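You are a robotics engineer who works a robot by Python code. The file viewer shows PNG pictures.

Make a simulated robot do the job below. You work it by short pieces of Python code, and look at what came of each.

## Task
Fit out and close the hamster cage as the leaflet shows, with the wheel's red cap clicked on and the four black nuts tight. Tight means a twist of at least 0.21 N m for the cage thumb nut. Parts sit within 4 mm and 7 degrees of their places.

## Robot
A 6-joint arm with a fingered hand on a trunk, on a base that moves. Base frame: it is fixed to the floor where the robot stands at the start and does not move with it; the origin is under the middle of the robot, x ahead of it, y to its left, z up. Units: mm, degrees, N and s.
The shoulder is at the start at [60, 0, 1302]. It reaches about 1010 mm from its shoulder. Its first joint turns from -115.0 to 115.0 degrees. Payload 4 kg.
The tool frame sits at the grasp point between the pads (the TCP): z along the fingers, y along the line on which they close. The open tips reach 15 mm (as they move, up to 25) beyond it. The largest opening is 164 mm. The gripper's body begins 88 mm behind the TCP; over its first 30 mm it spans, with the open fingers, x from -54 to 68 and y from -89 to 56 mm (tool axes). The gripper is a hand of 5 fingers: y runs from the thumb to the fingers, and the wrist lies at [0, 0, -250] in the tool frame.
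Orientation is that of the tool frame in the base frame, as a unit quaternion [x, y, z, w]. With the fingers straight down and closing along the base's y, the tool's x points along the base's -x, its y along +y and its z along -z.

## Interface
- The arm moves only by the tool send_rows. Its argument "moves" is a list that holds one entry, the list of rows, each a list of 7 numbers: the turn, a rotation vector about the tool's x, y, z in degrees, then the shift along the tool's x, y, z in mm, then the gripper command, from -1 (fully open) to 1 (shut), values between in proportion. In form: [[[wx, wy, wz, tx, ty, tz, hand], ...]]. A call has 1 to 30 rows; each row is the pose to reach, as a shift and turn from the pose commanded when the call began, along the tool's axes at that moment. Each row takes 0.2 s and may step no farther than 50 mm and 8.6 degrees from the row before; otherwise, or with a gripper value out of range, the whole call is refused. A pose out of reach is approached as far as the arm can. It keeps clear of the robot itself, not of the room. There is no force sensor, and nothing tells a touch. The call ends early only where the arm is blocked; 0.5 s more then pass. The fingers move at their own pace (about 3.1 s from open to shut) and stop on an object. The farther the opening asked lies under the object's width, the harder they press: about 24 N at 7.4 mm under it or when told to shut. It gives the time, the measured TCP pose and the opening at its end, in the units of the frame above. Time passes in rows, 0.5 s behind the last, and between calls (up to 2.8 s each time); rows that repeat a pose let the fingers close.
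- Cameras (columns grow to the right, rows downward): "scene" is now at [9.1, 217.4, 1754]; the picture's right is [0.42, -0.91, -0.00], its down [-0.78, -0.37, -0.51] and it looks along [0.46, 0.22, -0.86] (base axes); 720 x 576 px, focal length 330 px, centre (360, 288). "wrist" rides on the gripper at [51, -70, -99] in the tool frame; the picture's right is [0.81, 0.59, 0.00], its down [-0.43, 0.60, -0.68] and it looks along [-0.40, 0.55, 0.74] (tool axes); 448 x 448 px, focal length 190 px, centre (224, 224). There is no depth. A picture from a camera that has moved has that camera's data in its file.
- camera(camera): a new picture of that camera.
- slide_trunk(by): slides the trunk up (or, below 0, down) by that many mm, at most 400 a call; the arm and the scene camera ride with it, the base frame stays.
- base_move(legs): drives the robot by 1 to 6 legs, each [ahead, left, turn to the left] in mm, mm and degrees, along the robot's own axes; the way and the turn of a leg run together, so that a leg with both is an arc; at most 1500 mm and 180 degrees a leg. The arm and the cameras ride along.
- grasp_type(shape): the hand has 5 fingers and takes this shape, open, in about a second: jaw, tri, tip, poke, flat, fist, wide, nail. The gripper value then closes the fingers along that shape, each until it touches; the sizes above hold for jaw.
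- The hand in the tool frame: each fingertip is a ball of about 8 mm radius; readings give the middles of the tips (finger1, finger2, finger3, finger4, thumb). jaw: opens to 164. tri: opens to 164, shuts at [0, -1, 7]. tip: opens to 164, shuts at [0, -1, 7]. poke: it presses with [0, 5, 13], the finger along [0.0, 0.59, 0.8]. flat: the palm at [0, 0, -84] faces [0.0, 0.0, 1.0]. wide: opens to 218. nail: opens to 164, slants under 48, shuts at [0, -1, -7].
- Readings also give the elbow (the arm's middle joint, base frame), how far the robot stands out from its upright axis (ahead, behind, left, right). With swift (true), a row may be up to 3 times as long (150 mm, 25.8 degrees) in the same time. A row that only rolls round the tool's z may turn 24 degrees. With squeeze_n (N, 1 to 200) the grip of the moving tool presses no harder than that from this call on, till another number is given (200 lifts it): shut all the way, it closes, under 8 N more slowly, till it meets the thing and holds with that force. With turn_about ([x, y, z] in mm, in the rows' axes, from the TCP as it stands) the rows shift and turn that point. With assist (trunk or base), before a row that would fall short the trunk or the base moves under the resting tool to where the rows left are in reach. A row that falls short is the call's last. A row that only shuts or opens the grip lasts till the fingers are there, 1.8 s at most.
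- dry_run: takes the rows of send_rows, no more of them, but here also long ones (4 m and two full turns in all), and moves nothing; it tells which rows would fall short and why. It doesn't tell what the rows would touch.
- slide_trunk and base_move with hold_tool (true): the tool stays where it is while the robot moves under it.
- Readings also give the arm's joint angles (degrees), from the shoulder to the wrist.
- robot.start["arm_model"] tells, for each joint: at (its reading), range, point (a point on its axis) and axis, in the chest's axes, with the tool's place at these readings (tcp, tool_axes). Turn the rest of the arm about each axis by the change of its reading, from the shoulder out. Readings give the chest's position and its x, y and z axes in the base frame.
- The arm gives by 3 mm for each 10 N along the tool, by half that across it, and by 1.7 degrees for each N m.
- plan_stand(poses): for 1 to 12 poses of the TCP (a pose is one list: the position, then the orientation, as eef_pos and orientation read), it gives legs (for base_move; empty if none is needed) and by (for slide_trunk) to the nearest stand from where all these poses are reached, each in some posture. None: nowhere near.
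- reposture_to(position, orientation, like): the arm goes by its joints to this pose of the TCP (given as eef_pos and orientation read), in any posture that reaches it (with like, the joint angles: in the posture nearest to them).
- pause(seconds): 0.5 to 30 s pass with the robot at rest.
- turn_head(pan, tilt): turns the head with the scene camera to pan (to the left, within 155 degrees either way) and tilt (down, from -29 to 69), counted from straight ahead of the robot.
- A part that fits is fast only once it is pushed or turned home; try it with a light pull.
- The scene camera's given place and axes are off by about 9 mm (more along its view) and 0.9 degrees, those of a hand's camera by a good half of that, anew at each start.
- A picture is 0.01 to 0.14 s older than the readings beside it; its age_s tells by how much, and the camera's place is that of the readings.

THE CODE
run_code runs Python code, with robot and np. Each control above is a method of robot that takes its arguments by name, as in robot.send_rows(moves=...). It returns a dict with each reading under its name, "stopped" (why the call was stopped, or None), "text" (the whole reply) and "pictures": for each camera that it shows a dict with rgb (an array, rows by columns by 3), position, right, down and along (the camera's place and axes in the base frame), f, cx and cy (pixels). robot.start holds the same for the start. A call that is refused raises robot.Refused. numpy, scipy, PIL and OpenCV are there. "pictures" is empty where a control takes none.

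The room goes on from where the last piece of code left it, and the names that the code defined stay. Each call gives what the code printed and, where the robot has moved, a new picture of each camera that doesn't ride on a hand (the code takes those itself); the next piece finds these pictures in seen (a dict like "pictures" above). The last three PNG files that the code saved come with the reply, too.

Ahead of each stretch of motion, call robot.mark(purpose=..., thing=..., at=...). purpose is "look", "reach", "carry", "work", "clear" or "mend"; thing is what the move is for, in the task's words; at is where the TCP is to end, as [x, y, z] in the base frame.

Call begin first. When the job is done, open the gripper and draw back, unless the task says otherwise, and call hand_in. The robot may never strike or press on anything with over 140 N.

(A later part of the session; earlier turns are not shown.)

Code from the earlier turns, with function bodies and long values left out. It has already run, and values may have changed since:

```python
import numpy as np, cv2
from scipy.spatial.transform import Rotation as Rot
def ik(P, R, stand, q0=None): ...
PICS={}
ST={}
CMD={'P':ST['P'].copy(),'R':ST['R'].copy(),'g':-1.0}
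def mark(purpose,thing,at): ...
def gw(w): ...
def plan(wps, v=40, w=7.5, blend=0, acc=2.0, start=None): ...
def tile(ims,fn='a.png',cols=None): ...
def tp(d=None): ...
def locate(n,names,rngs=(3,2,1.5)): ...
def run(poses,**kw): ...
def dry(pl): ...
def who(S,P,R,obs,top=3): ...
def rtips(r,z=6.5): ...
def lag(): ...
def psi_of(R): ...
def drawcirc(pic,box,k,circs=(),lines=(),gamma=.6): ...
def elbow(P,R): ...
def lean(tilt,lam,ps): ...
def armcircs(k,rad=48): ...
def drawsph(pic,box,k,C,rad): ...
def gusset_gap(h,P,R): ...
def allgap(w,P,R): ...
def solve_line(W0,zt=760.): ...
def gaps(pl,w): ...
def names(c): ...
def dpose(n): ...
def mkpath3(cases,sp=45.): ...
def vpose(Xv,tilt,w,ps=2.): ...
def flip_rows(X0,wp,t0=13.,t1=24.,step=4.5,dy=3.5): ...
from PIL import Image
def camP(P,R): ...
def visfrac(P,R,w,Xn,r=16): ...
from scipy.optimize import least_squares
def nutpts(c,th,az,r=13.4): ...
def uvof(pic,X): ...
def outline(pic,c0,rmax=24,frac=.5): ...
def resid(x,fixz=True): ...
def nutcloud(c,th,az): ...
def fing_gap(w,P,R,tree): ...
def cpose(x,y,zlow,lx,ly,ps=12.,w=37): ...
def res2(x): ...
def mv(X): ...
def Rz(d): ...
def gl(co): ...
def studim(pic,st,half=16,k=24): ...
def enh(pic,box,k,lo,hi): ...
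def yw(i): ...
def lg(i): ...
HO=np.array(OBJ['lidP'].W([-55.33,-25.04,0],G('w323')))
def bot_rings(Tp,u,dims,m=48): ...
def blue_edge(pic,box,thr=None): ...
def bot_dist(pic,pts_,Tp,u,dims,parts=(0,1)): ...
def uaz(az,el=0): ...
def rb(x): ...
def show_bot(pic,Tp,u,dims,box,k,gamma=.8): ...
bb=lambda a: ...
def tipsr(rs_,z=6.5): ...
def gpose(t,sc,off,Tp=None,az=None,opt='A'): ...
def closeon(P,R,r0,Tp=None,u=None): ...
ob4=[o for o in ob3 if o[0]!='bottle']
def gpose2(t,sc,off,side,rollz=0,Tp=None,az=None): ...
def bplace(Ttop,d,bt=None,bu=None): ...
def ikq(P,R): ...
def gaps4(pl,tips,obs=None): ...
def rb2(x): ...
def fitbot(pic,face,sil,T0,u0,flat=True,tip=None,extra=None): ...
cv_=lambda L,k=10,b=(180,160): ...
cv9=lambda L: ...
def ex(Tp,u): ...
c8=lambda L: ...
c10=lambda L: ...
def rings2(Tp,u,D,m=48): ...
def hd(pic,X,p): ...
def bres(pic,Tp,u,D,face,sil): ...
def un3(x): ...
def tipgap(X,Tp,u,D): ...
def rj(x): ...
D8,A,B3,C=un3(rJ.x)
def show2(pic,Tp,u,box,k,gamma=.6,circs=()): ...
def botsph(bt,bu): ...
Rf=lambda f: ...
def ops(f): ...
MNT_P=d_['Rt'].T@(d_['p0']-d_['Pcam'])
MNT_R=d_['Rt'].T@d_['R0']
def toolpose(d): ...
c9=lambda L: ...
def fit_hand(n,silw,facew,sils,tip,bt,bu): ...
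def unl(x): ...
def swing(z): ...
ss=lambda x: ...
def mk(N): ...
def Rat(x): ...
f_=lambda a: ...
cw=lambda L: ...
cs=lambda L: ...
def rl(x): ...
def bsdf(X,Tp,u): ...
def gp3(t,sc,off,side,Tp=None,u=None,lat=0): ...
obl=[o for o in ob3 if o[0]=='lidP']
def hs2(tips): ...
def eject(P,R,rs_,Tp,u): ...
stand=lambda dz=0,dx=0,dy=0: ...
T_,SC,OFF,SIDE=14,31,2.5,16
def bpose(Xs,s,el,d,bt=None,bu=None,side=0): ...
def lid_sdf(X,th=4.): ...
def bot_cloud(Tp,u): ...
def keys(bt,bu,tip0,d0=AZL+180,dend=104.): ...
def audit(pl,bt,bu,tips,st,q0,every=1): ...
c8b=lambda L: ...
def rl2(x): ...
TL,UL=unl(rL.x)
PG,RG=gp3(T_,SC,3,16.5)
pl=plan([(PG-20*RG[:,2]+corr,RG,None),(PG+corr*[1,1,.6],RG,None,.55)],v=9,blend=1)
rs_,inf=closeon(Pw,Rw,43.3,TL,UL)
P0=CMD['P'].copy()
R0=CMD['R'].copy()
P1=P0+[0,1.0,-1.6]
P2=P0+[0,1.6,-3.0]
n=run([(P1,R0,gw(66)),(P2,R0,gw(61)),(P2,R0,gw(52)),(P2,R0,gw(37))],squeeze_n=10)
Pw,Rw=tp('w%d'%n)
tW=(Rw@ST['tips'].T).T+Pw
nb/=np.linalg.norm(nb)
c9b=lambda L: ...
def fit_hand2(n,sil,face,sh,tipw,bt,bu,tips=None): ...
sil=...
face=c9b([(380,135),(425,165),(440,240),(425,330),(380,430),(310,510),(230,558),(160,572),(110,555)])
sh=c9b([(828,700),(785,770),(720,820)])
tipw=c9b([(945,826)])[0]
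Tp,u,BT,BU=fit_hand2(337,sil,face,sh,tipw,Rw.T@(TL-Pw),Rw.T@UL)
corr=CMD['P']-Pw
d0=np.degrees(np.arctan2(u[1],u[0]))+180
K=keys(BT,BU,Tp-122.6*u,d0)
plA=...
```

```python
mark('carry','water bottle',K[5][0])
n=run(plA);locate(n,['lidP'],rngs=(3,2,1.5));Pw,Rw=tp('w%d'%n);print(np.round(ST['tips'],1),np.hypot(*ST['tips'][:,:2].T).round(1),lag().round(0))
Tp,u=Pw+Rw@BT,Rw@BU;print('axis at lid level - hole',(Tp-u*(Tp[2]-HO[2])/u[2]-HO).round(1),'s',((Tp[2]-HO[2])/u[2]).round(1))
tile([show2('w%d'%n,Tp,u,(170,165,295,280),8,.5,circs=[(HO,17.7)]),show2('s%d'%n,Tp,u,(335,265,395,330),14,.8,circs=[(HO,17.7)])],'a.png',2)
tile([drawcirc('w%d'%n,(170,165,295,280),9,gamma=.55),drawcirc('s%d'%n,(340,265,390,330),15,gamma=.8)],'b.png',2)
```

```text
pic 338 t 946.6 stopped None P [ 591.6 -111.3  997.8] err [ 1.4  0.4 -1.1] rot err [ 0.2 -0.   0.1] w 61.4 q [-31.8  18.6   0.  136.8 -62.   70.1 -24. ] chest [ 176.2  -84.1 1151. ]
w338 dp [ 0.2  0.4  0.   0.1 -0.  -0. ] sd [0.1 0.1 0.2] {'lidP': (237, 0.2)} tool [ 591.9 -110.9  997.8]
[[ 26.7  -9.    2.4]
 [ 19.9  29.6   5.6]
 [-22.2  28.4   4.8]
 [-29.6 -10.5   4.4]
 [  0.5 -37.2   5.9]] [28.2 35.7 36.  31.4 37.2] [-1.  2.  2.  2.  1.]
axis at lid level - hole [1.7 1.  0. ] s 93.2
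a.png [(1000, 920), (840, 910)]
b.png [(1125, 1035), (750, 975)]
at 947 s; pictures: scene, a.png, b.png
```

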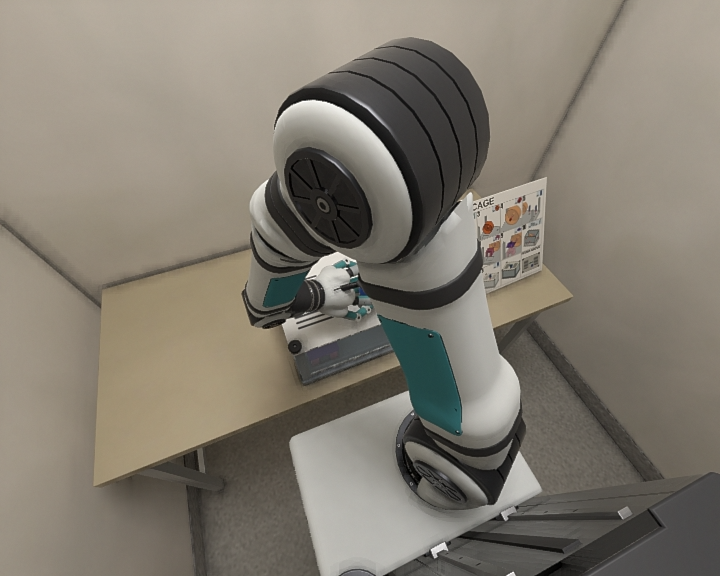

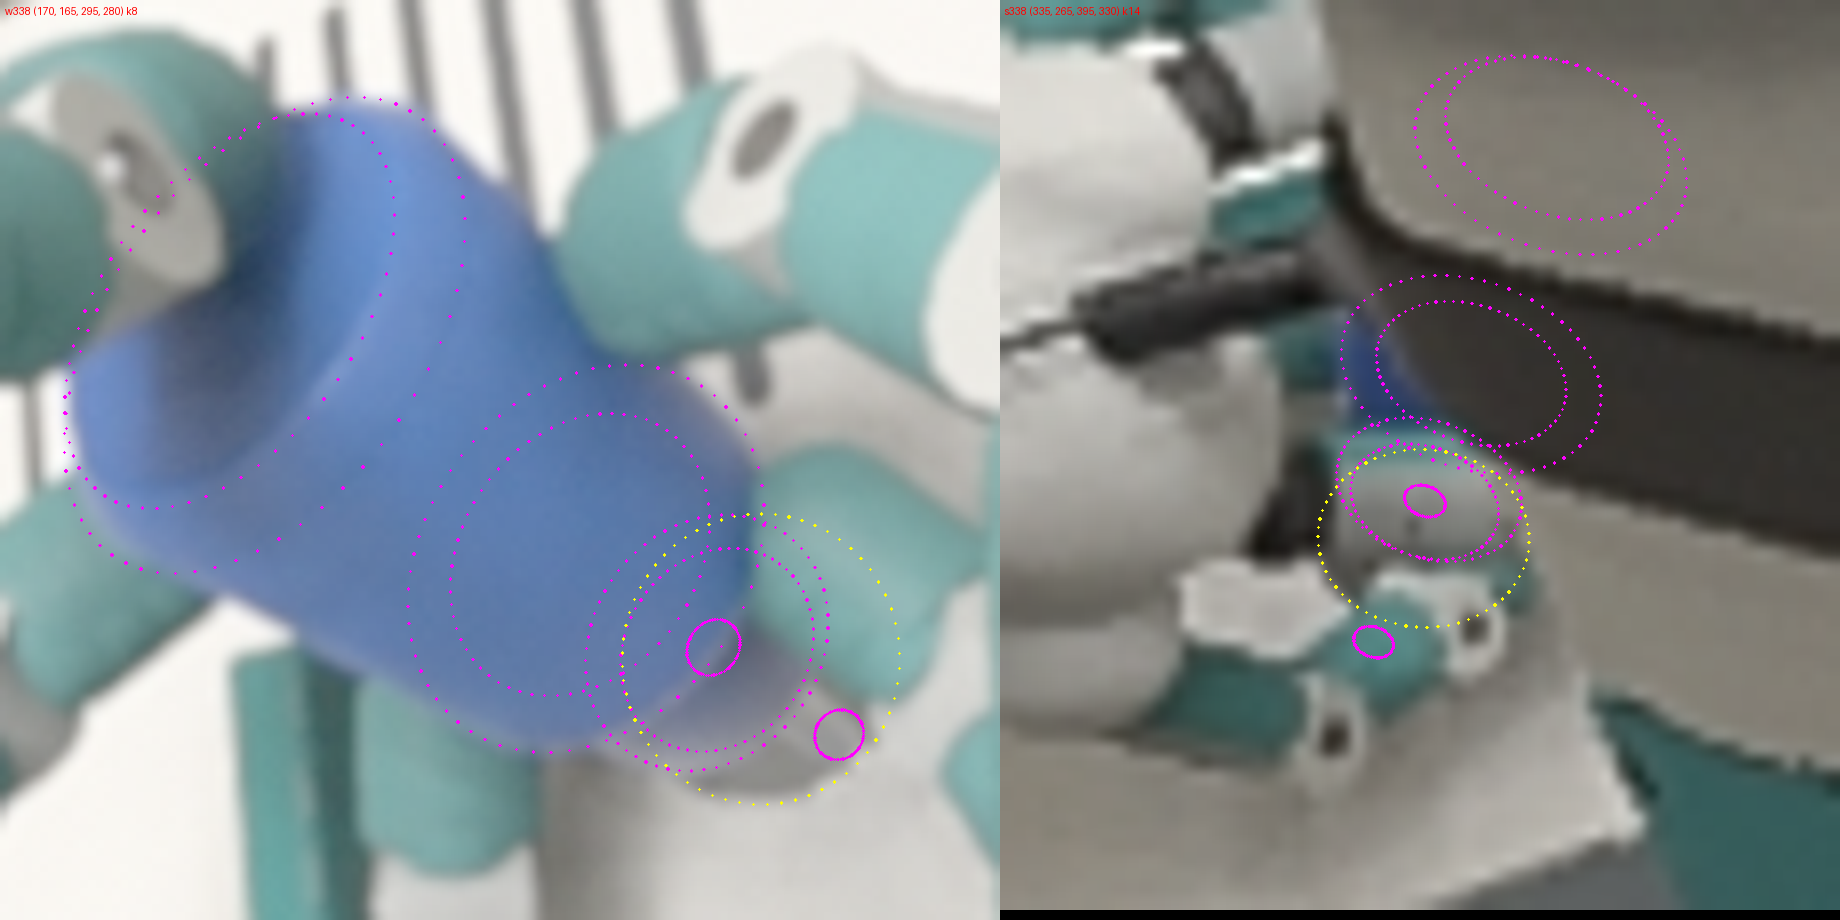

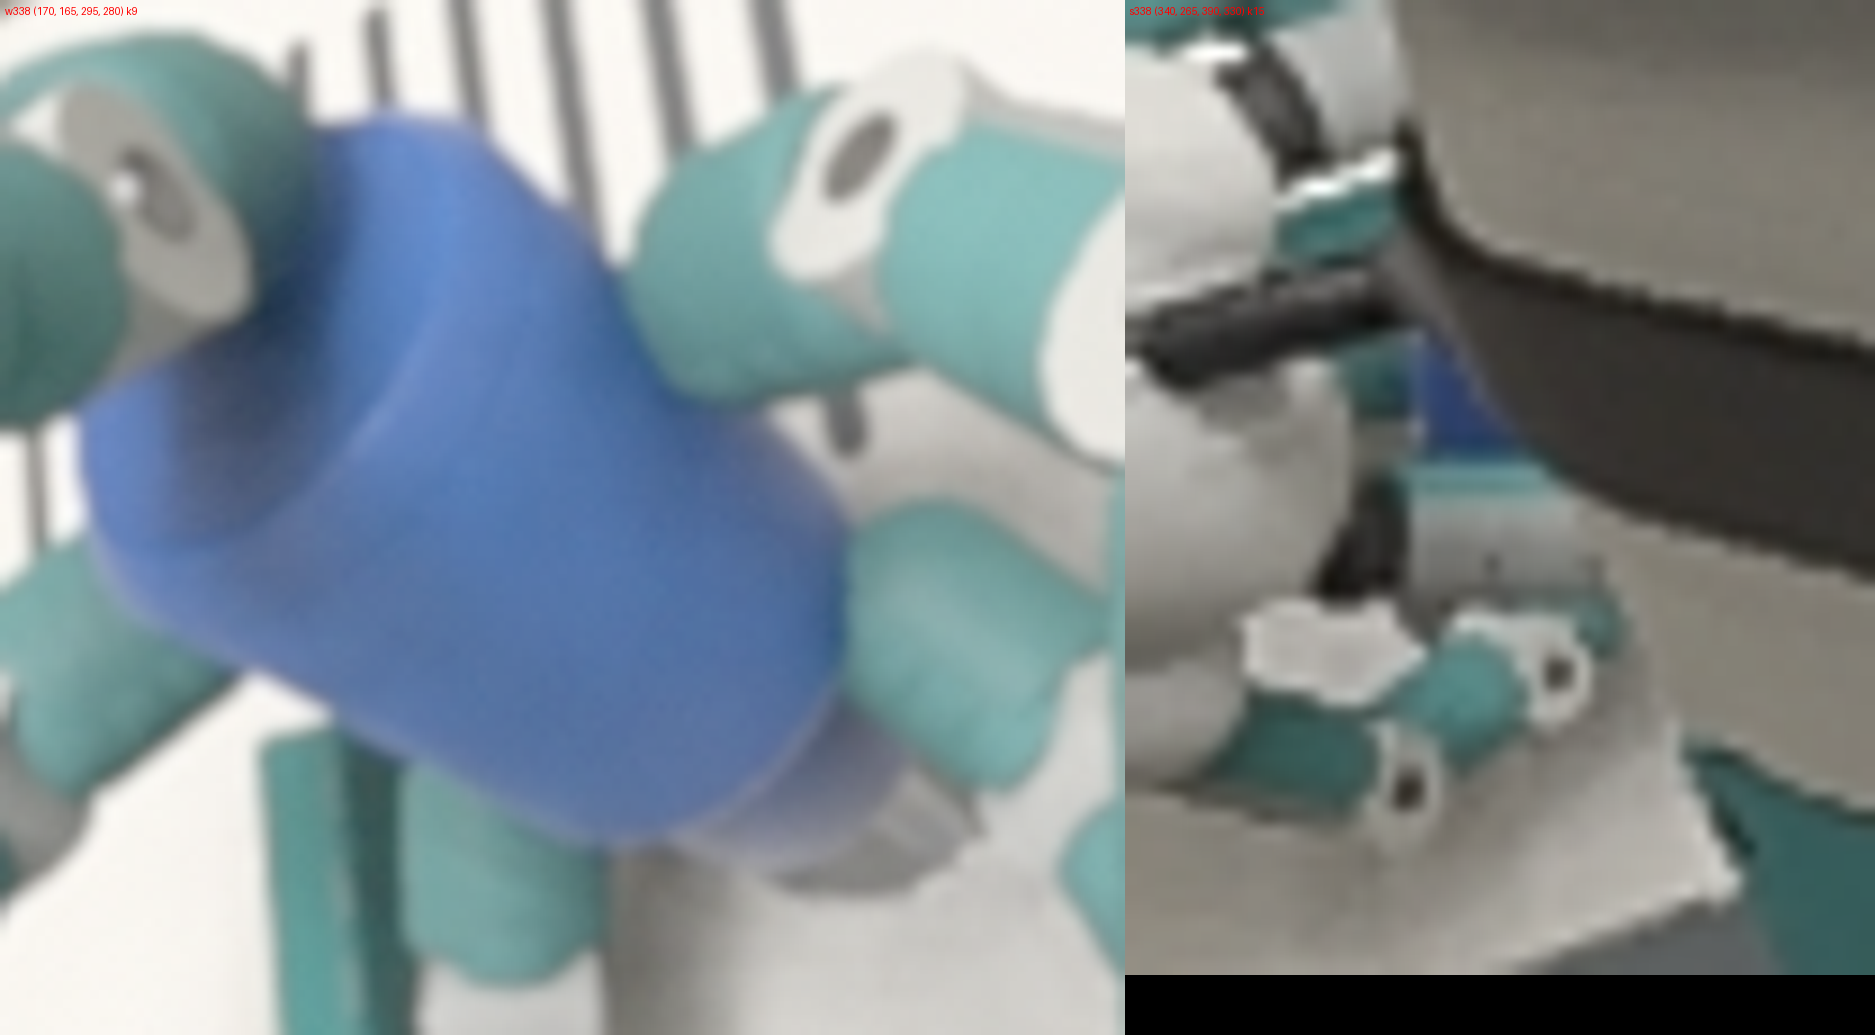

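```python
corr=CMD['P']-Pw+np.array([-.4,.4,0]);print(corr.round(1))
for el in (78,80,82):
    for s_ in (72,74,76):
        P,R=bpose(HO,s_,el,104,BT,BU,0);print(el,s_,who(hs2(ST['tips']),P,R,obl,2),lid_sdf(bot_cloud(P+R@BT,R@BU)).min().round(1),ik(P,R,stand(-98),ST['q'])[0][5].round())
```

```text
[-2.  -0.4  1. ]
78 72 [(('lidP', 1), -1.3), (('lidP', 2), -0.6)] 0.8 72.0
78 74 [(('lidP', 1), 0.6), (('lidP', 2), 1.3)] 0.8 72.0
78 76 [(('lidP', 1), 2.6), (('lidP', 2), 3.3)] 1.0 72.0
80 72 [(('lidP', 1), -2.3), (('lidP', 2), -1.6)] 1.1 73.0
80 74 [(('lidP', 1), -0.3), (('lidP', 2), 0.4)] 1.1 74.0
80 76 [(('lidP', 1), 1.7), (('lidP', 2), 2.4)] 1.1 74.0
82 72 [(('lidP', 1), -3.2), (('lidP', 2), -2.5)] 1.2 75.0
82 74 [(('lidP', 1), -1.3), (('lidP', 2), -0.5)] 1.2 75.0
82 76 [(('lidP', 1), 0.7), (('lidP', 2), 1.4)] 1.2 75.0
at 947 s; pictures: none, as the robot has not moved
```

```python
Pa,Ra=bpose(HO,88,77,104,BT,BU,0);Pb,Rb=bpose(HO,75,78.5,104,BT,BU,0)
pl=plan([(Pa+corr*[1,1,.5],Ra,None),(Pb+corr*[1,1,.3],Rb,None)],v=4.5,blend=.3,acc=1.2);print(len(pl))
n=run(pl);locate(n,['lidP'],rngs=(3,2,1.5));Pw,Rw=tp('w%d'%n);print(np.round(ST['tips'],1),np.hypot(*ST['tips'][:,:2].T).round(1),lag().round(0))
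Tp,u=Pw+Rw@BT,Rw@BU;print('axis at lid level - hole',(Tp-u*(Tp[2]-HO[2])/u[2]-HO).round(1),'s',((Tp[2]-HO[2])/u[2]).round(1),who(hs2(ST['tips']),Pw,Rw,obl,2))
tile([show2('w%d'%n,Tp,u,(170,165,295,280),8,.5,circs=[(HO,17.7)]),drawcirc('w%d'%n,(170,165,295,280),8,gamma=.55)],'a.png',2)
```

```text
6
pic 339 t 948.1 stopped None P [ 586.5 -104.4  981.9] err [0.2 0.5 1.1] rot err [-0.5 -0.1  0.1] w 57.3 q [-34.3  24.5   0.  135.5 -62.8  72.7 -18.8] chest [ 176.3  -84.4 1151.1]
w339 dp [ 1.  -0.5 -0.4  0.1 -0.  -0.1] sd [0.1 0.1 0.2] {'lidP': (252, 0.27)} tool [ 587.5 -104.9  981.5]
[[ 25.6  -7.5   3. ]
 [ 21.1  25.7   4.4]
 [-21.4  25.1   5.7]
 [-26.2  -8.8   2.8]
 [ -0.6 -36.2   7. ]] [26.7 33.3 33.  27.6 36.2] [ 2. -3.  4.  1. -1.]
axis at lid level - hole [-0.8 -0.5  0. ] s 75.9 [(('lidP', 1), 3.7), (('lidP', 2), 4.7)]
a.png [(1000, 920), (1000, 920)]
at 948 s; pictures: scene, a.png
```

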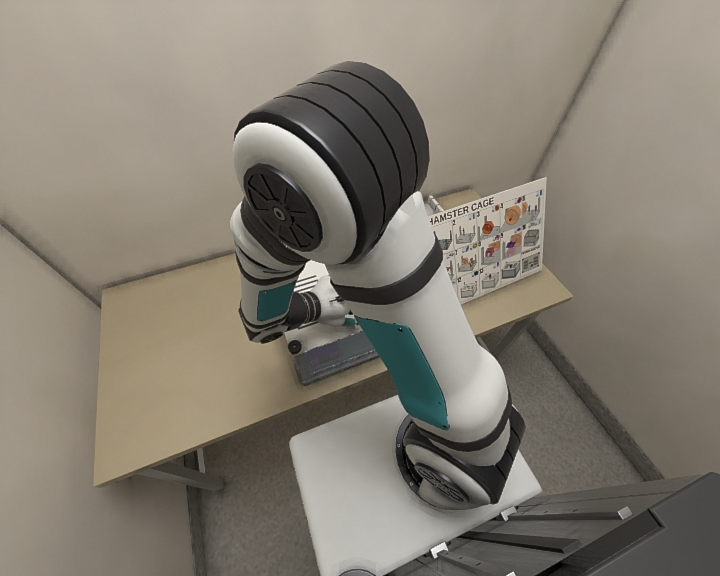

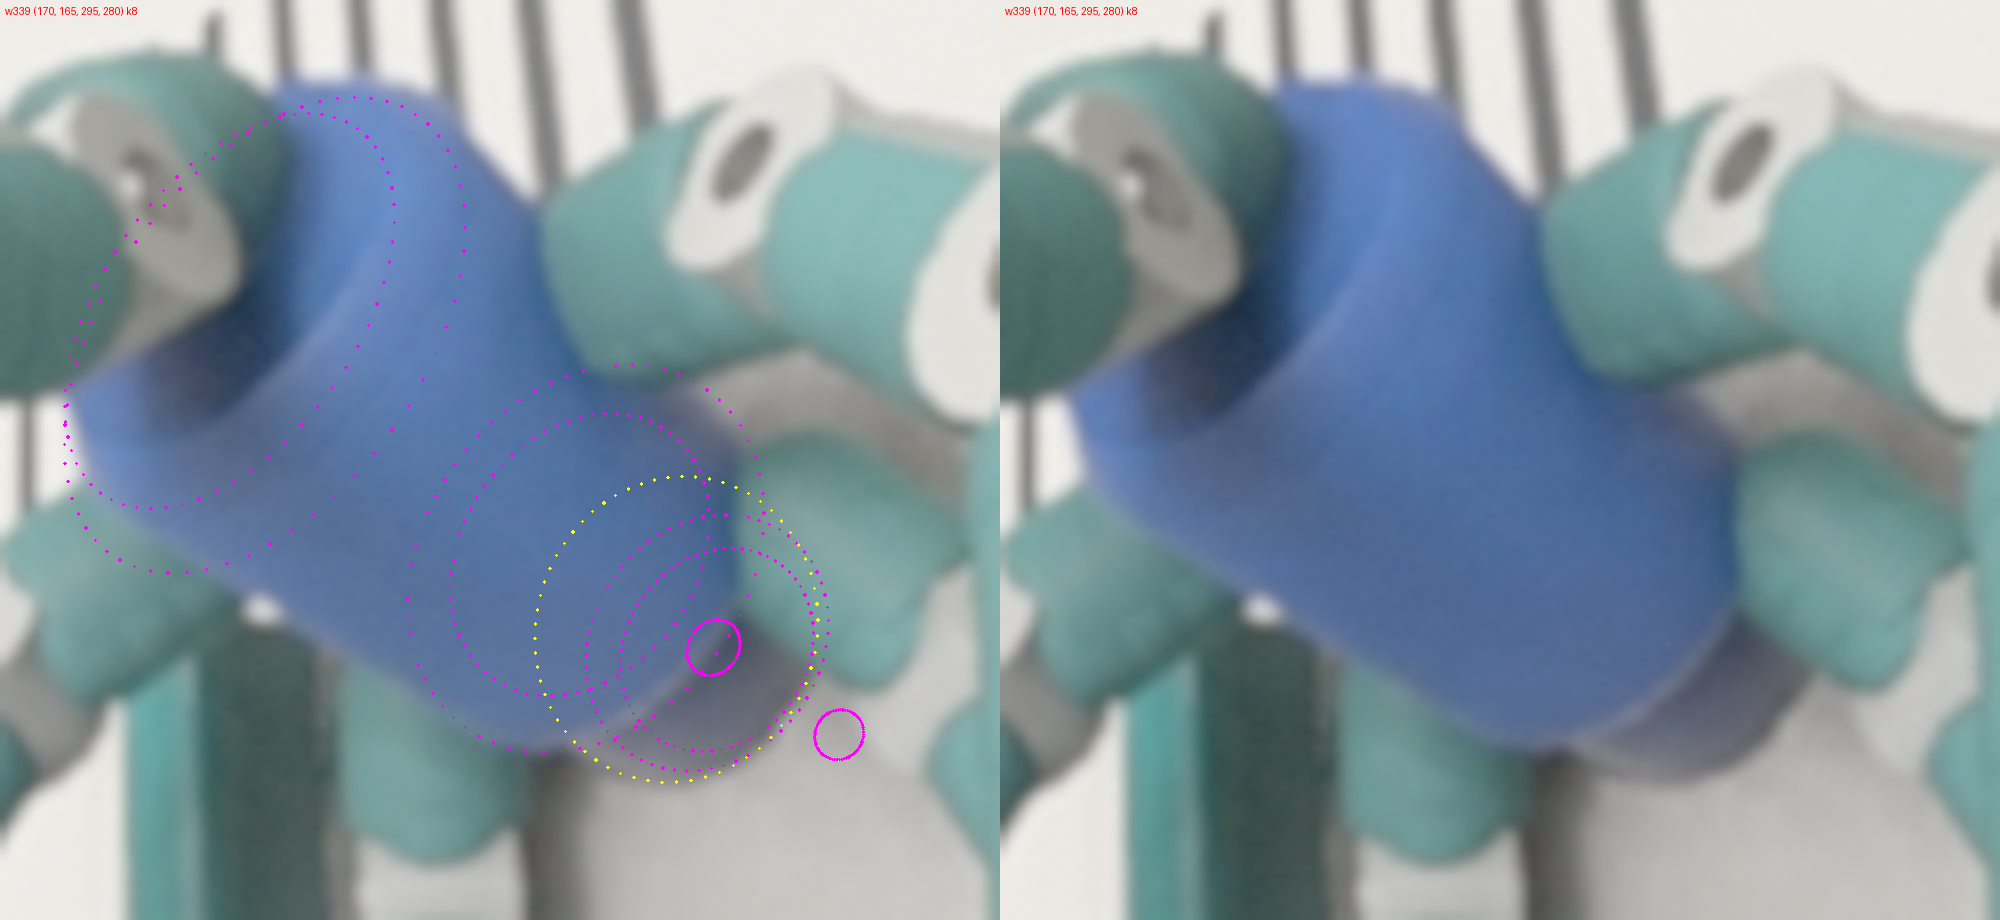

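```python
c8c=lambda L:(np.array(L)-[1000,0])/8+[170,165]-.5
sil=c8c([(1290,78),(1370,72),(1440,100),(1490,155),(1535,205),(1690,390),(1730,440),(1070,405),(1088,480),(1150,535),(1240,592),(1350,655),(1450,715),(1510,748)])
face=c8c([(1375,115),(1395,165),(1385,225),(1350,285),(1295,350),(1230,410),(1170,435)]);sh=c8c([(1735,590),(1700,650),(1640,705),(1570,740)])
Tp,u,bt3,bu3=fit_hand2(339,sil,face,sh,None,BT,BU)
for sh_ in (0,2):
    C_=PICS['w339']['p0'];T2=Tp+(Tp-20*u-C_)/np.linalg.norm(Tp-20*u-C_)*sh_
    print('el',np.degrees(np.arcsin(u[2])).round(1),'az',np.degrees(np.arctan2(u[1],u[0])).round(0),'axis at lid level - hole',(T2-u*(T2[2]-HO[2])/u[2]-HO).round(1),'s',((T2[2]-HO[2])/u[2]).round(1),'bottle-lid',lid_sdf(bot_cloud(T2,u)).min().round(1))
tW=(Rw@ST['tips'].T).T+Pw;nb=-Rw[:,2]-(-Rw[:,2]@u)*u;nb/=np.linalg.norm(nb);print('s',(-(tW-Tp)@u).round(1),'n',((tW-Tp)@nb).round(1),tW.round(1))
tile([show2('w339',Tp,u,(170,165,295,280),8,.5,circs=[(HO,17.7)]),drawcirc('w339',(230,230,280,272),20,gamma=.7)],'a.png',2)
```

```text
fit [ 0.7 -5.1 -1.3  5.2 -1.9] res 0.41 gaps [4.6 4.4 4.3 4.5 2.6]
el 73.5 az -83.0 axis at lid level - hole [0.8 1.7 0. ] s 76.4 bottle-lid -0.8
el 73.5 az -83.0 axis at lid level - hole [1.9 0.4 0. ] s 74.8 bottle-lid -0.6
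s [24.7 57.7 58.1 24.2 -2.6] n [ 3.4  7.3  6.   3.6 -5. ] [[ 564.  -116.7  986.6]
 [ 565.7 -103.   956.1]
 [ 607.4  -94.4  956.7]
 [ 614.4 -104.9  988.7]
 [ 592.8 -126.2 1011.2]]
a.png [(1000, 920), (1000, 840)]
at 948 s; pictures: a.png
```

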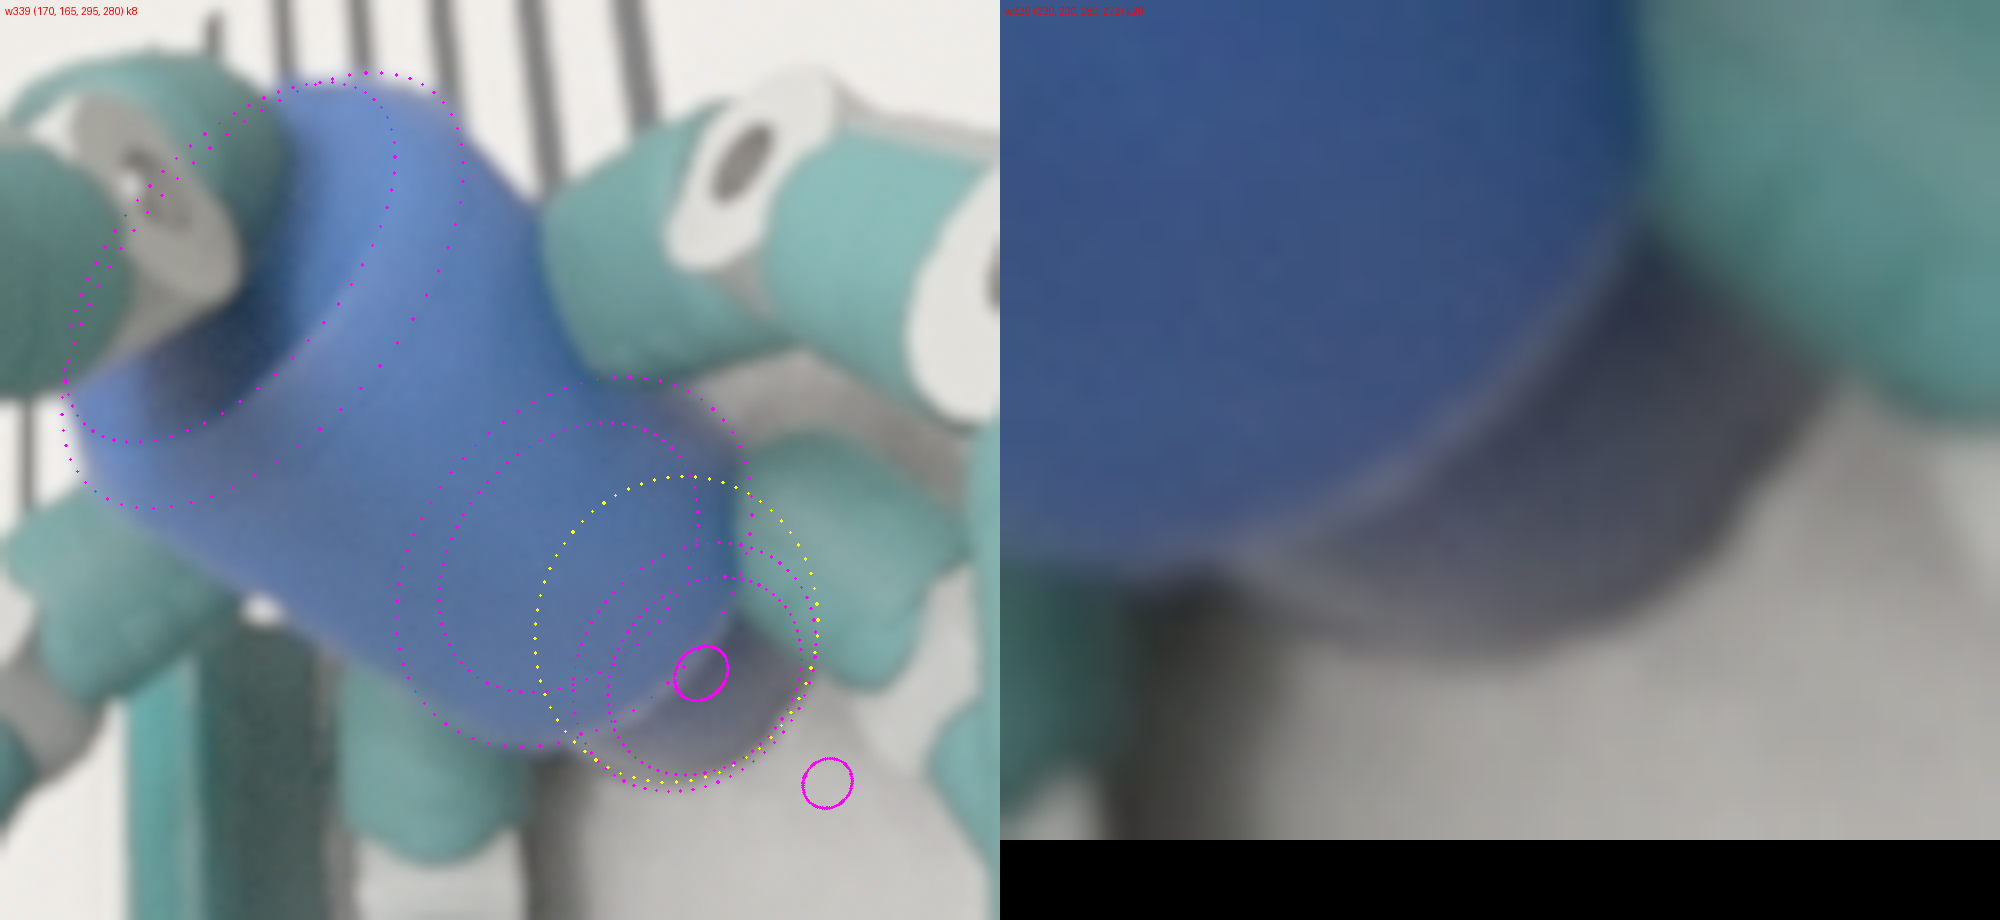

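```python
dv=uaz(100)
for w_ in (56,62,68,74,80,86):
    print(w_,[(dz,who(hs2(rtips(w_/2+8)),Pw+dv*5+[0,0,dz],Rw,obl,2)) for dz in (0,4,8)])
h=hs2(rtips(50));X=(Rw@h[:,:3].T).T+Pw+dv*5
for l in (1,2): m=h[:,4]==l;print(l,X[m][[0,5,-1]].round(0))
```

```text
56 [(0, [(('lidP', 1), 1.9), (('lidP', 2), 2.8)]), (4, [(('lidP', 1), 5.9), (('lidP', 2), 6.8)]), (8, [(('lidP', 1), 9.9), (('lidP', 2), 10.8)])]
62 [(0, [(('lidP', 1), 0.0), (('lidP', 2), 1.0)]), (4, [(('lidP', 1), 4.0), (('lidP', 2), 5.0)]), (8, [(('lidP', 1), 8.0), (('lidP', 2), 9.0)])]
68 [(0, [(('lidP', 1), -1.8), (('lidP', 2), -0.8)]), (4, [(('lidP', 1), 2.2), (('lidP', 2), 3.2)]), (8, [(('lidP', 1), 6.2), (('lidP', 2), 7.2)])]
74 [(0, [(('lidP', 1), -3.7), (('lidP', 2), -2.7)]), (4, [(('lidP', 1), 0.3), (('lidP', 2), 1.3)]), (8, [(('lidP', 1), 4.3), (('lidP', 2), 5.3)])]
80 [(0, [(('lidP', 1), -5.1), (('lidP', 2), -4.1)]), (4, [(('lidP', 1), -1.1), (('lidP', 2), -0.1)]), (8, [(('lidP', 1), 2.9), (('lidP', 2), 3.9)])]
86 [(0, [(('lidP', 1), -6.3), (('lidP', 2), -5.2)]), (4, [(('lidP', 1), -2.3), (('lidP', 2), -1.2)]), (8, [(('lidP', 1), 1.7), (('lidP', 2), 2.8)])]
1 [[532. -47. 949.]
 [541. -71. 942.]
 [556. -96. 942.]]
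2 [[612. -28. 950.]
 [615. -53. 943.]
 [613. -82. 943.]]
at 948 s; pictures: none, as the robot has not moved
```

```python
P0=CMD['P'].copy();R0=CMD['R'].copy();Pq=P0+dv*5
mark('carry','water bottle',Pq+[0,0,9])
rows=[(P0+dv*2.5,R0,gw(48)),(Pq+[0,0,.5],R0,gw(57)),(Pq+[0,0,.5],R0,gw(62))]+[(Pq+[0,0,z_],R0,gw(w_)) for z_,w_ in [(2.8,68),(5,74),(6.6,80),(8,86),(9,91)]]
n=run(rows);locate(n,['lidP'],rngs=(3,2,1.5));print(np.round(ST['tips'],1),np.hypot(*ST['tips'][:,:2].T).round(1))
TS=HO+[0,0,D8[0]];ZU=np.array([0,0,1.])
tile([show2('w%d'%n,TS,ZU,(160,150,320,300),6,.6),np.array(Image.fromarray(PICS['w%d'%n]['rgb']).resize((900,900),Image.BICUBIC))],'a.png',2)
```

```text
pic 340 t 950.6 stopped None P [586.5 -98.4 988.8] err [ 1.   1.6 -1.1] rot err [-0.2  0.2  0. ] w 90.9 q [-35.   23.2   0.  135.3 -61.5  73.3 -20.2] chest [ 176.2  -83.9 1151.1]
w340 dp [-0.1 -0.2 -0.2  0.  -0.  -0. ] sd [0.1 0.1 0.2] {'lidP': (432, 0.21)} tool [586.4 -98.6 988.5]
[[ 50.7 -16.2   5.9]
 [ 31.7  43.2   7. ]
 [-31.2  42.6   6.6]
 [-50.6 -16.5   5.6]
 [  0.2 -54.3   5.6]] [53.2 53.6 52.8 53.2 54.3]
a.png [(960, 900), (900, 900)]
at 951 s; pictures: scene, a.png
```

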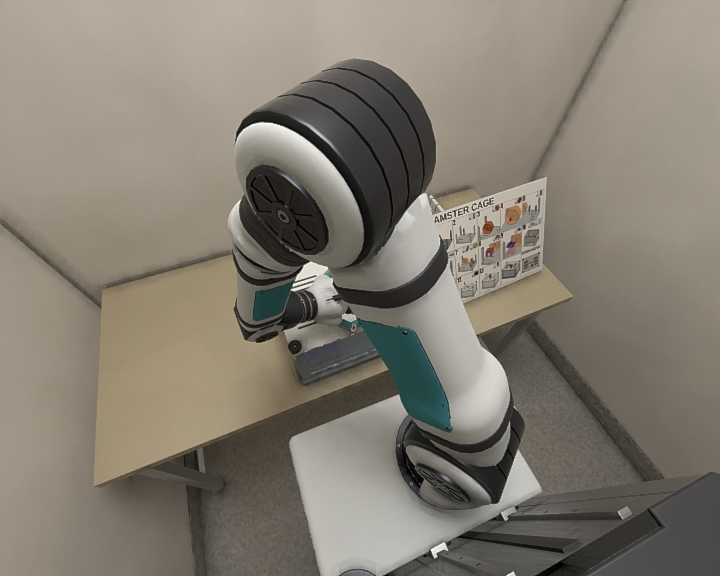

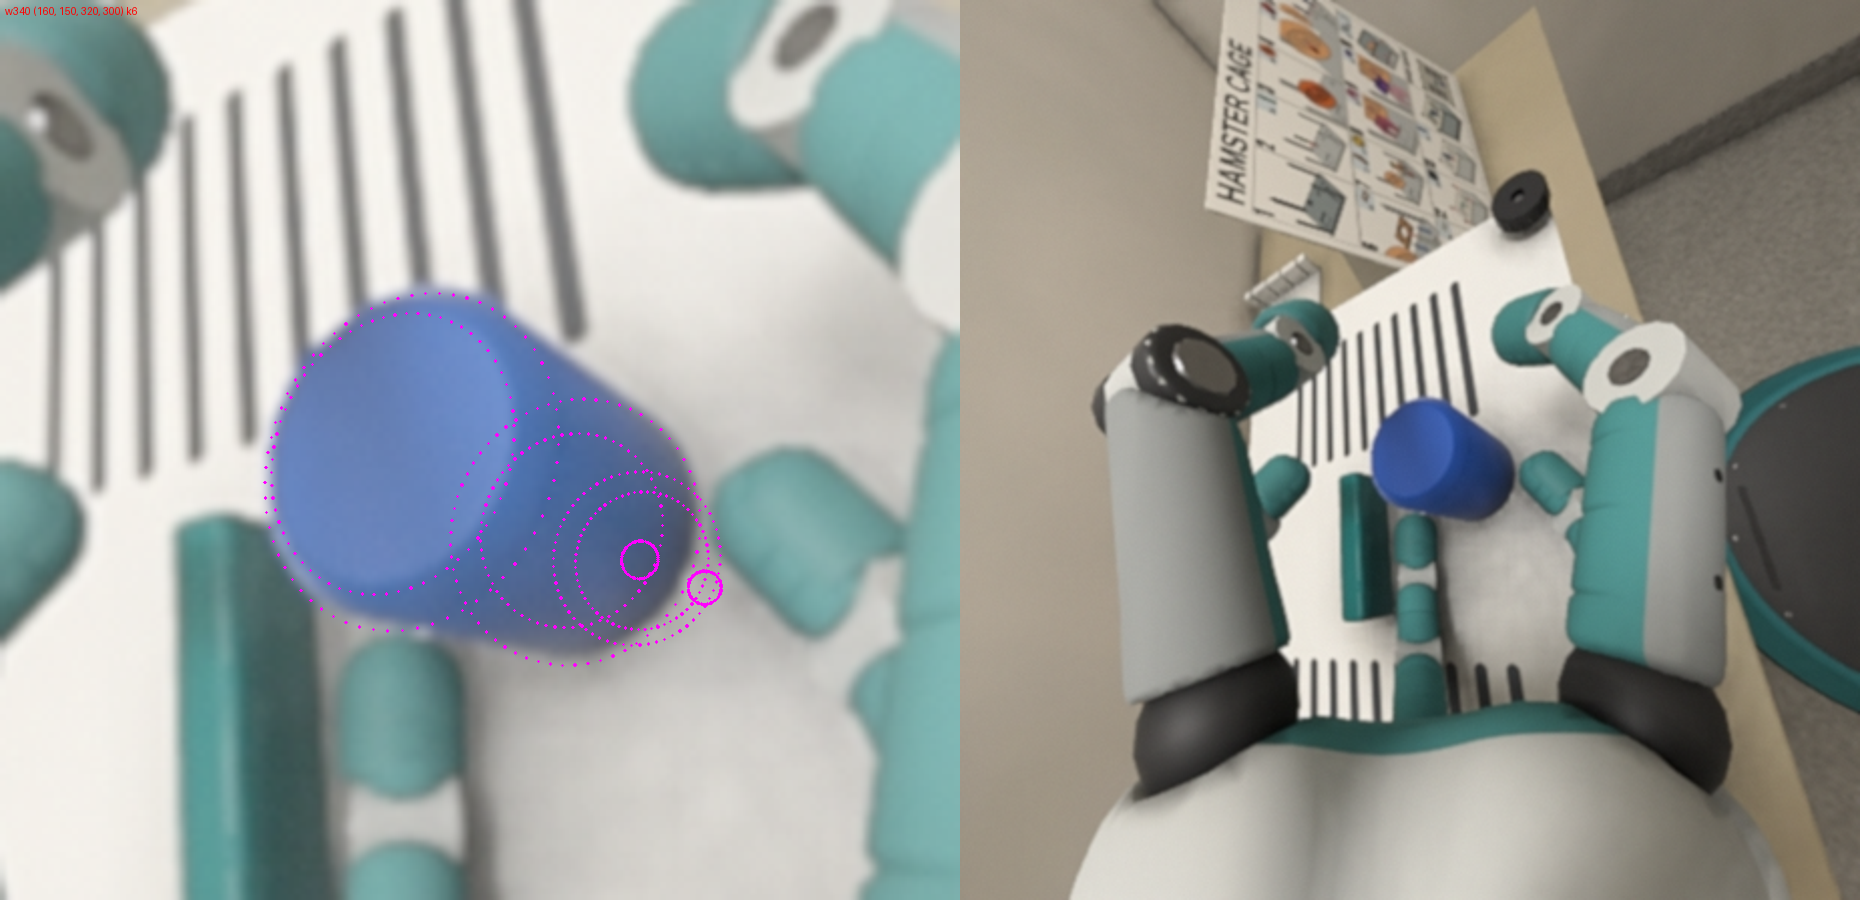

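```python
P0=CMD['P'].copy();R0=CMD['R'].copy();zb=-R0[:,2]
sw0=swing(R0[:,2]);psn=psi_of(sw0.inv().as_matrix()@R0);Re=lean(36,135,psn+8);Pe=np.array([565.,120,1085])
pl=plan([(P0+zb*55+[0,0,8],R0,None,.6),(Pe,Re,None)],v=26,w=6,blend=1.2)
h=hs2(ST['tips']);print([round((bsdf((p[1]@h[:,:3].T).T+p[0],TS,ZU)-h[:,3]).min(),1) for p in pl]);print([who(h,p[0],p[1],ob4,1)[0][1] for p in pl])
q0=ST['q']
for p in pl[::2]+[pl[-1]]: q0,e=ik(p[0],p[1],stand(-97.5),q0);print(q0[[0,1,3,4,5,6]].round().astype(int),round(e,1),end=' ')
print(dry(pl))
```

```text
[np.float64(4.8), np.float64(10.4), np.float64(19.9), np.float64(31.4), np.float64(47.5), np.float64(67.5), np.float64(85.5), np.float64(103.5), np.float64(122.8), np.float64(143.3), np.float64(164.5), np.float64(180.7), np.float64(186.2)]
[2.9, 9.1, 17.5, 24.8, 34.7, 44.0, 53.9, 63.7, 73.4, 83.3, 95.6, 108.1, 112.8]
[-35  23 135 -61  74 -20] 0.0 [-39  21 134 -58  76 -22] 0.0 [-42  18 133 -54  78 -25] 0.0 [-47  12 132 -50  75 -28] 0.0 [-50   6 130 -45  72 -32] 0.0 [-53   2 129 -42  67 -34] 0.0 [-54   0 128 -40  65 -36] 0.0 [-54   0 128 -40  65 -36] 0.0 dry: ['every row is in reach']
True
at 951 s; pictures: scene
```

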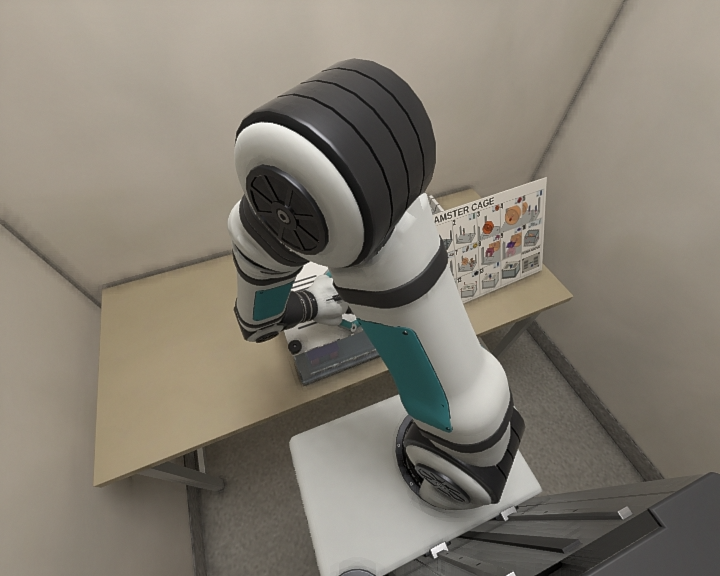

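```python
Re=lean(24,135,psn+8);Pe=np.array([615.,285,1010])
pl=plan([(P0+zb*55+[0,0,8],R0,None,.5),((570,110,1060),lean(42,125,psn+4),None),(Pe,Re,None)],v=32,w=6.5,blend=1.3)
print([round(float((bsdf((p[1]@h[:,:3].T).T+p[0],TS,ZU)-h[:,3]).min())) for p in pl]);print([who(h,p[0],p[1],ob4,1)[0][1] for p in pl])
q0=ST['q']
for p in pl[::2]+[pl[-1]]: q0,e=ik(p[0],p[1],stand(-97.5),q0);print(q0[[0,1,3,4,5,6]].round().astype(int),round(e,1),end=' ')
if dry(pl):
    mark('clear','water bottle',Pe)
    n=run(pl);locate(n,['lidP','cage'],rngs=(3,2,1.5))
    Image.fromarray(PICS['w%d'%n]['rgb']).resize((1120,1120),Image.BICUBIC).save('a.png')
    Image.fromarray(drawcirc('s%d'%n,(255,160,575,400),4,gamma=.9)).save('b.png')
```

```text
[5, 11, 20, 33, 52, 73, 94, 117, 143, 166, 187, 209, 232, 257, 283, 303, 310]
[3.0, 9.3, 17.8, 25.5, 34.5, 42.6, 50.8, 58.9, 66.5, 76.8, 92.1, 100.8, 107.5, 121.2, 139.9, 154.4, 158.9]
[-35  23 135 -61  74 -20] 0.0 [-39  21 134 -58  76 -22] 0.0 [-43  18 132 -53  78 -25] 0.0 [-48  14 130 -48  75 -27] 0.0 [-53  10 127 -44  72 -29] 0.0 [-55  11 121 -40  68 -31] 0.0 [-55  17 113 -35  65 -34] 0.0 [-55  23 105 -30  62 -38] 0.0 [-55  27 100 -27  61 -41] 0.0 [-55  27 100 -27  61 -41] 0.0 dry: ['every row is in reach']
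pic 341 t 954.5 stopped None P [ 615.4  285.6 1010. ] err [0.4 0.6 0. ] rot err [-0.3  0.1 -0. ] w 91.2 q [-55.5  26.2   0.  100.6 -27.4  60.8 -40.7] chest [ 175.2  -83.7 1151. ]
w341 dp [-0.1  0.1 -0.2  0.   0.  -0. ] sd [0.4 0.3 0.4] {'lidP': (4, 0.12), 'cage': (141, 0.18)} tool [ 615.2  285.7 1009.8]
at 954 s; pictures: scene, a.png, b.png
```

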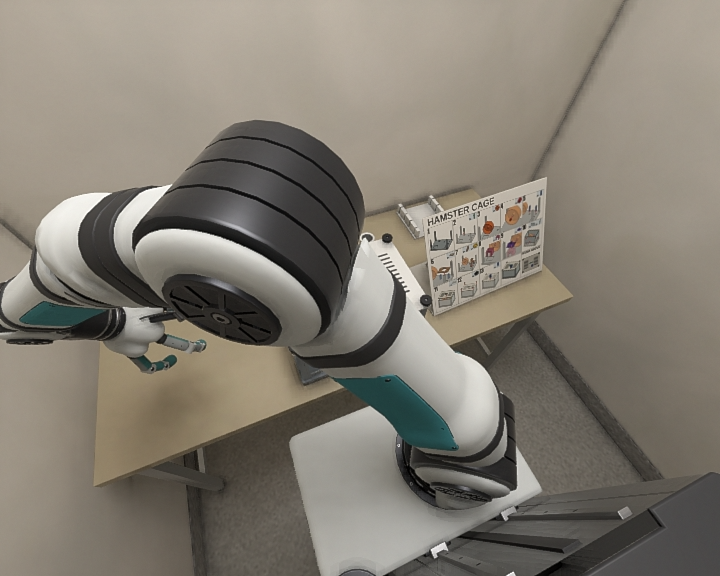

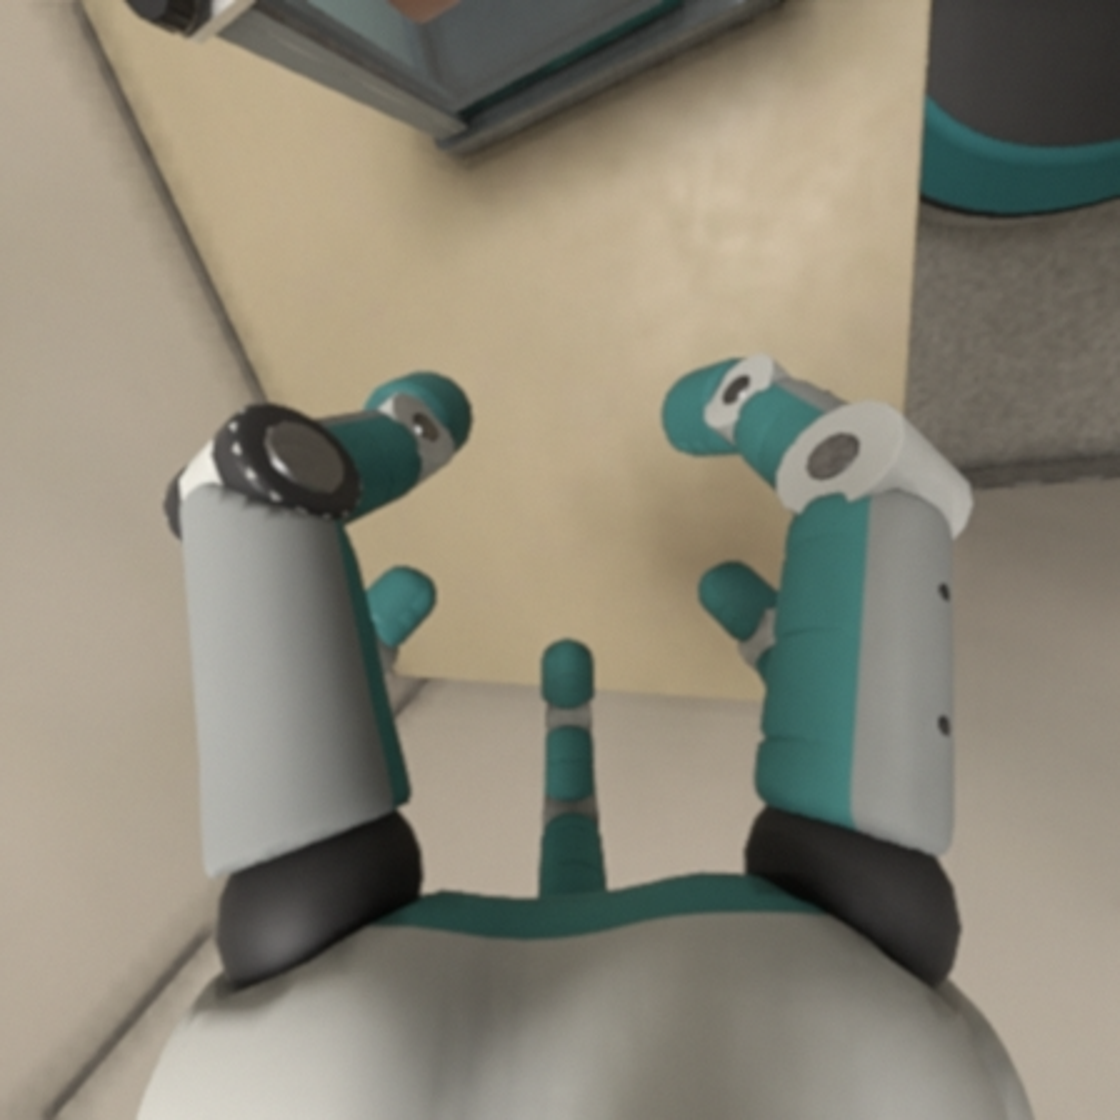

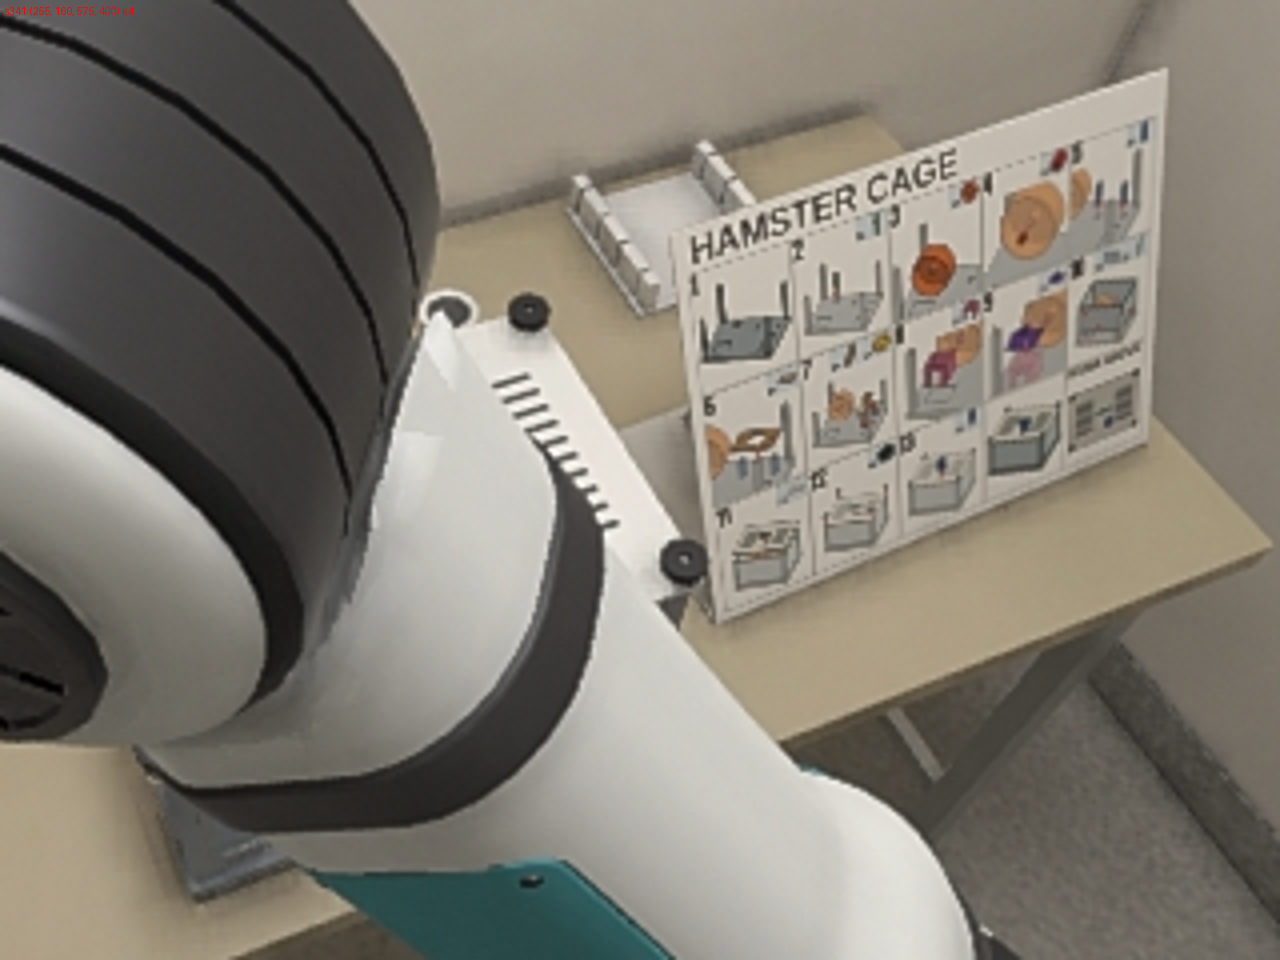

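```python
c6=lambda L:np.array(L)/6+[160,150]-.5
sil=c6([(425,285),(490,295),(560,345),(630,398),(680,455),(697,530),(670,600),(610,648),(550,657),(460,642),(350,618),(295,575),(266,490),(280,395),(340,320)])
face=c6([(420,312),(485,340),(512,410),(495,490),(445,555),(375,585),(310,565),(277,490)])
def rz_(x):
    u=np.array([np.radians(x[3]),np.radians(x[4]),1]);u/=np.linalg.norm(u);return np.r_[bres('w340',HO+x[:3]+D8[0]*u,u,D8,face,sil)]
r5=least_squares(rz_,np.zeros(5),loss='soft_l1',f_scale=.5);print('shoulder offset',r5.x[:3].round(1),'tilt',r5.x[3:].round(1),np.abs(r5.fun).mean().round(2))
Pn,Rn=tp('w341')
def pj(P,R,X):
    C=P+R@MNT_P;c=(R@MNT_R).T@(np.asarray(X)-C);return np.round([224+190*c[0]/c[2],224+190*c[1]/c[2]]) if c[2]>0 else None
print(pj(Pn,Rn,[615,285,740]),uvof('w341',[615,285,740.]).round())
for a_ in range(-130,215,15):
    R=Rn@Rot.from_rotvec([0,0,np.radians(a_)]).as_matrix();print(a_,round(ST['q'][6]+a_),pj(Pn,R,HO+[0,0,27]),round(visfrac(Pn,R,91,HO+[0,0,27],26),2),pj(Pn,R,[642,94,840]),round(visfrac(Pn,R,91,np.array([642,94,840.]),80),2))
```

```text
shoulder offset [ 1.  -1.6 -0. ] tilt [-1.   0.5] 0.63
[276. 153.] [[275. 159.]]
-130 -171 [375. 247.] 0.0 [282. 175.] 0.76
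-115 -156 [428. 214.] 1.0 [296. 159.] 0.76
-100 -141 [492. 162.] 1.0 [308. 139.] 0.76
-85 -126 [575.  73.] 1.0 [316. 114.] 0.71
-70 -111 [693. -92.] 1.0 [317.  85.] 0.76
-55 -96 [ 887. -448.] 1.0 [312.  55.] 1.0
-40 -81 [ 1296. -1483.] 1.0 [297.  25.] 1.0
-25 -66 [ 3257. -8847.] 1.0 [274.   1.] 1.0
-10 -51 None 1.0 [243. -13.] 1.0
5 -36 None 1.0 [210. -14.] 1.0
20 -21 [-1362. -3216.] 1.0 [178.  -1.] 1.0
35 -6 [-605. -841.] 1.0 [154.  22.] 1.0
50 9 [-332. -245.] 1.0 [138.  51.] 1.0
65 24 [-183.   -3.] 1.0 [131.  82.] 0.88
80 39 [-84. 119.] 1.0 [132. 110.] 0.71
95 54 [-12. 189.] 1.0 [139. 136.] 0.76
110 69 [ 46. 231.] 0.47 [151. 157.] 0.76
125 84 [ 94. 258.] 0.0 [164. 174.] 0.65
140 99 [137. 274.] 0.35 [180. 186.] 0.76
155 114 [176. 284.] 1.0 [197. 194.] 1.0
170 129 [214. 288.] 0.41 [214. 198.] 1.0
185 144 [251. 287.] 1.0 [232. 198.] 1.0
200 159 [290. 280.] 1.0 [249. 194.] 0.94
at 954 s; pictures: none, as the robot has not moved
```

```python
from PIL import Image
r1=robot.camera(camera='scene'); r2=robot.camera(camera='wrist')
Image.fromarray(r1['pictures']['scene']['rgb']).resize((1440,1152),Image.LANCZOS).save('last_s.png')
Image.fromarray(r2['pictures']['wrist']['rgb']).resize((896,896),Image.LANCZOS).save('last_w.png')
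print(r2['text'])
print(CMD)
import inspect
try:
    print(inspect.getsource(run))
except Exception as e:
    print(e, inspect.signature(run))
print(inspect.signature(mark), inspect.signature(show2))
```

```text
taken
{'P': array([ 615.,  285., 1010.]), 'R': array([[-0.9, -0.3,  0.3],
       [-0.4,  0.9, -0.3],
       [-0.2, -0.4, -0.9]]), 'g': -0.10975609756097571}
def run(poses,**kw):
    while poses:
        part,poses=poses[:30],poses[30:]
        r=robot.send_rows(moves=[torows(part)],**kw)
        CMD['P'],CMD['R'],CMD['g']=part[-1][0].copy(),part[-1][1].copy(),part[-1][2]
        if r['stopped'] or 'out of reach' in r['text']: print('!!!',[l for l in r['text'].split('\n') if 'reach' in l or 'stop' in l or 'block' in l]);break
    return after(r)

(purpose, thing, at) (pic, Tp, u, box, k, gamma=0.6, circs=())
at 954 s; pictures: last_s.png, last_w.png
```

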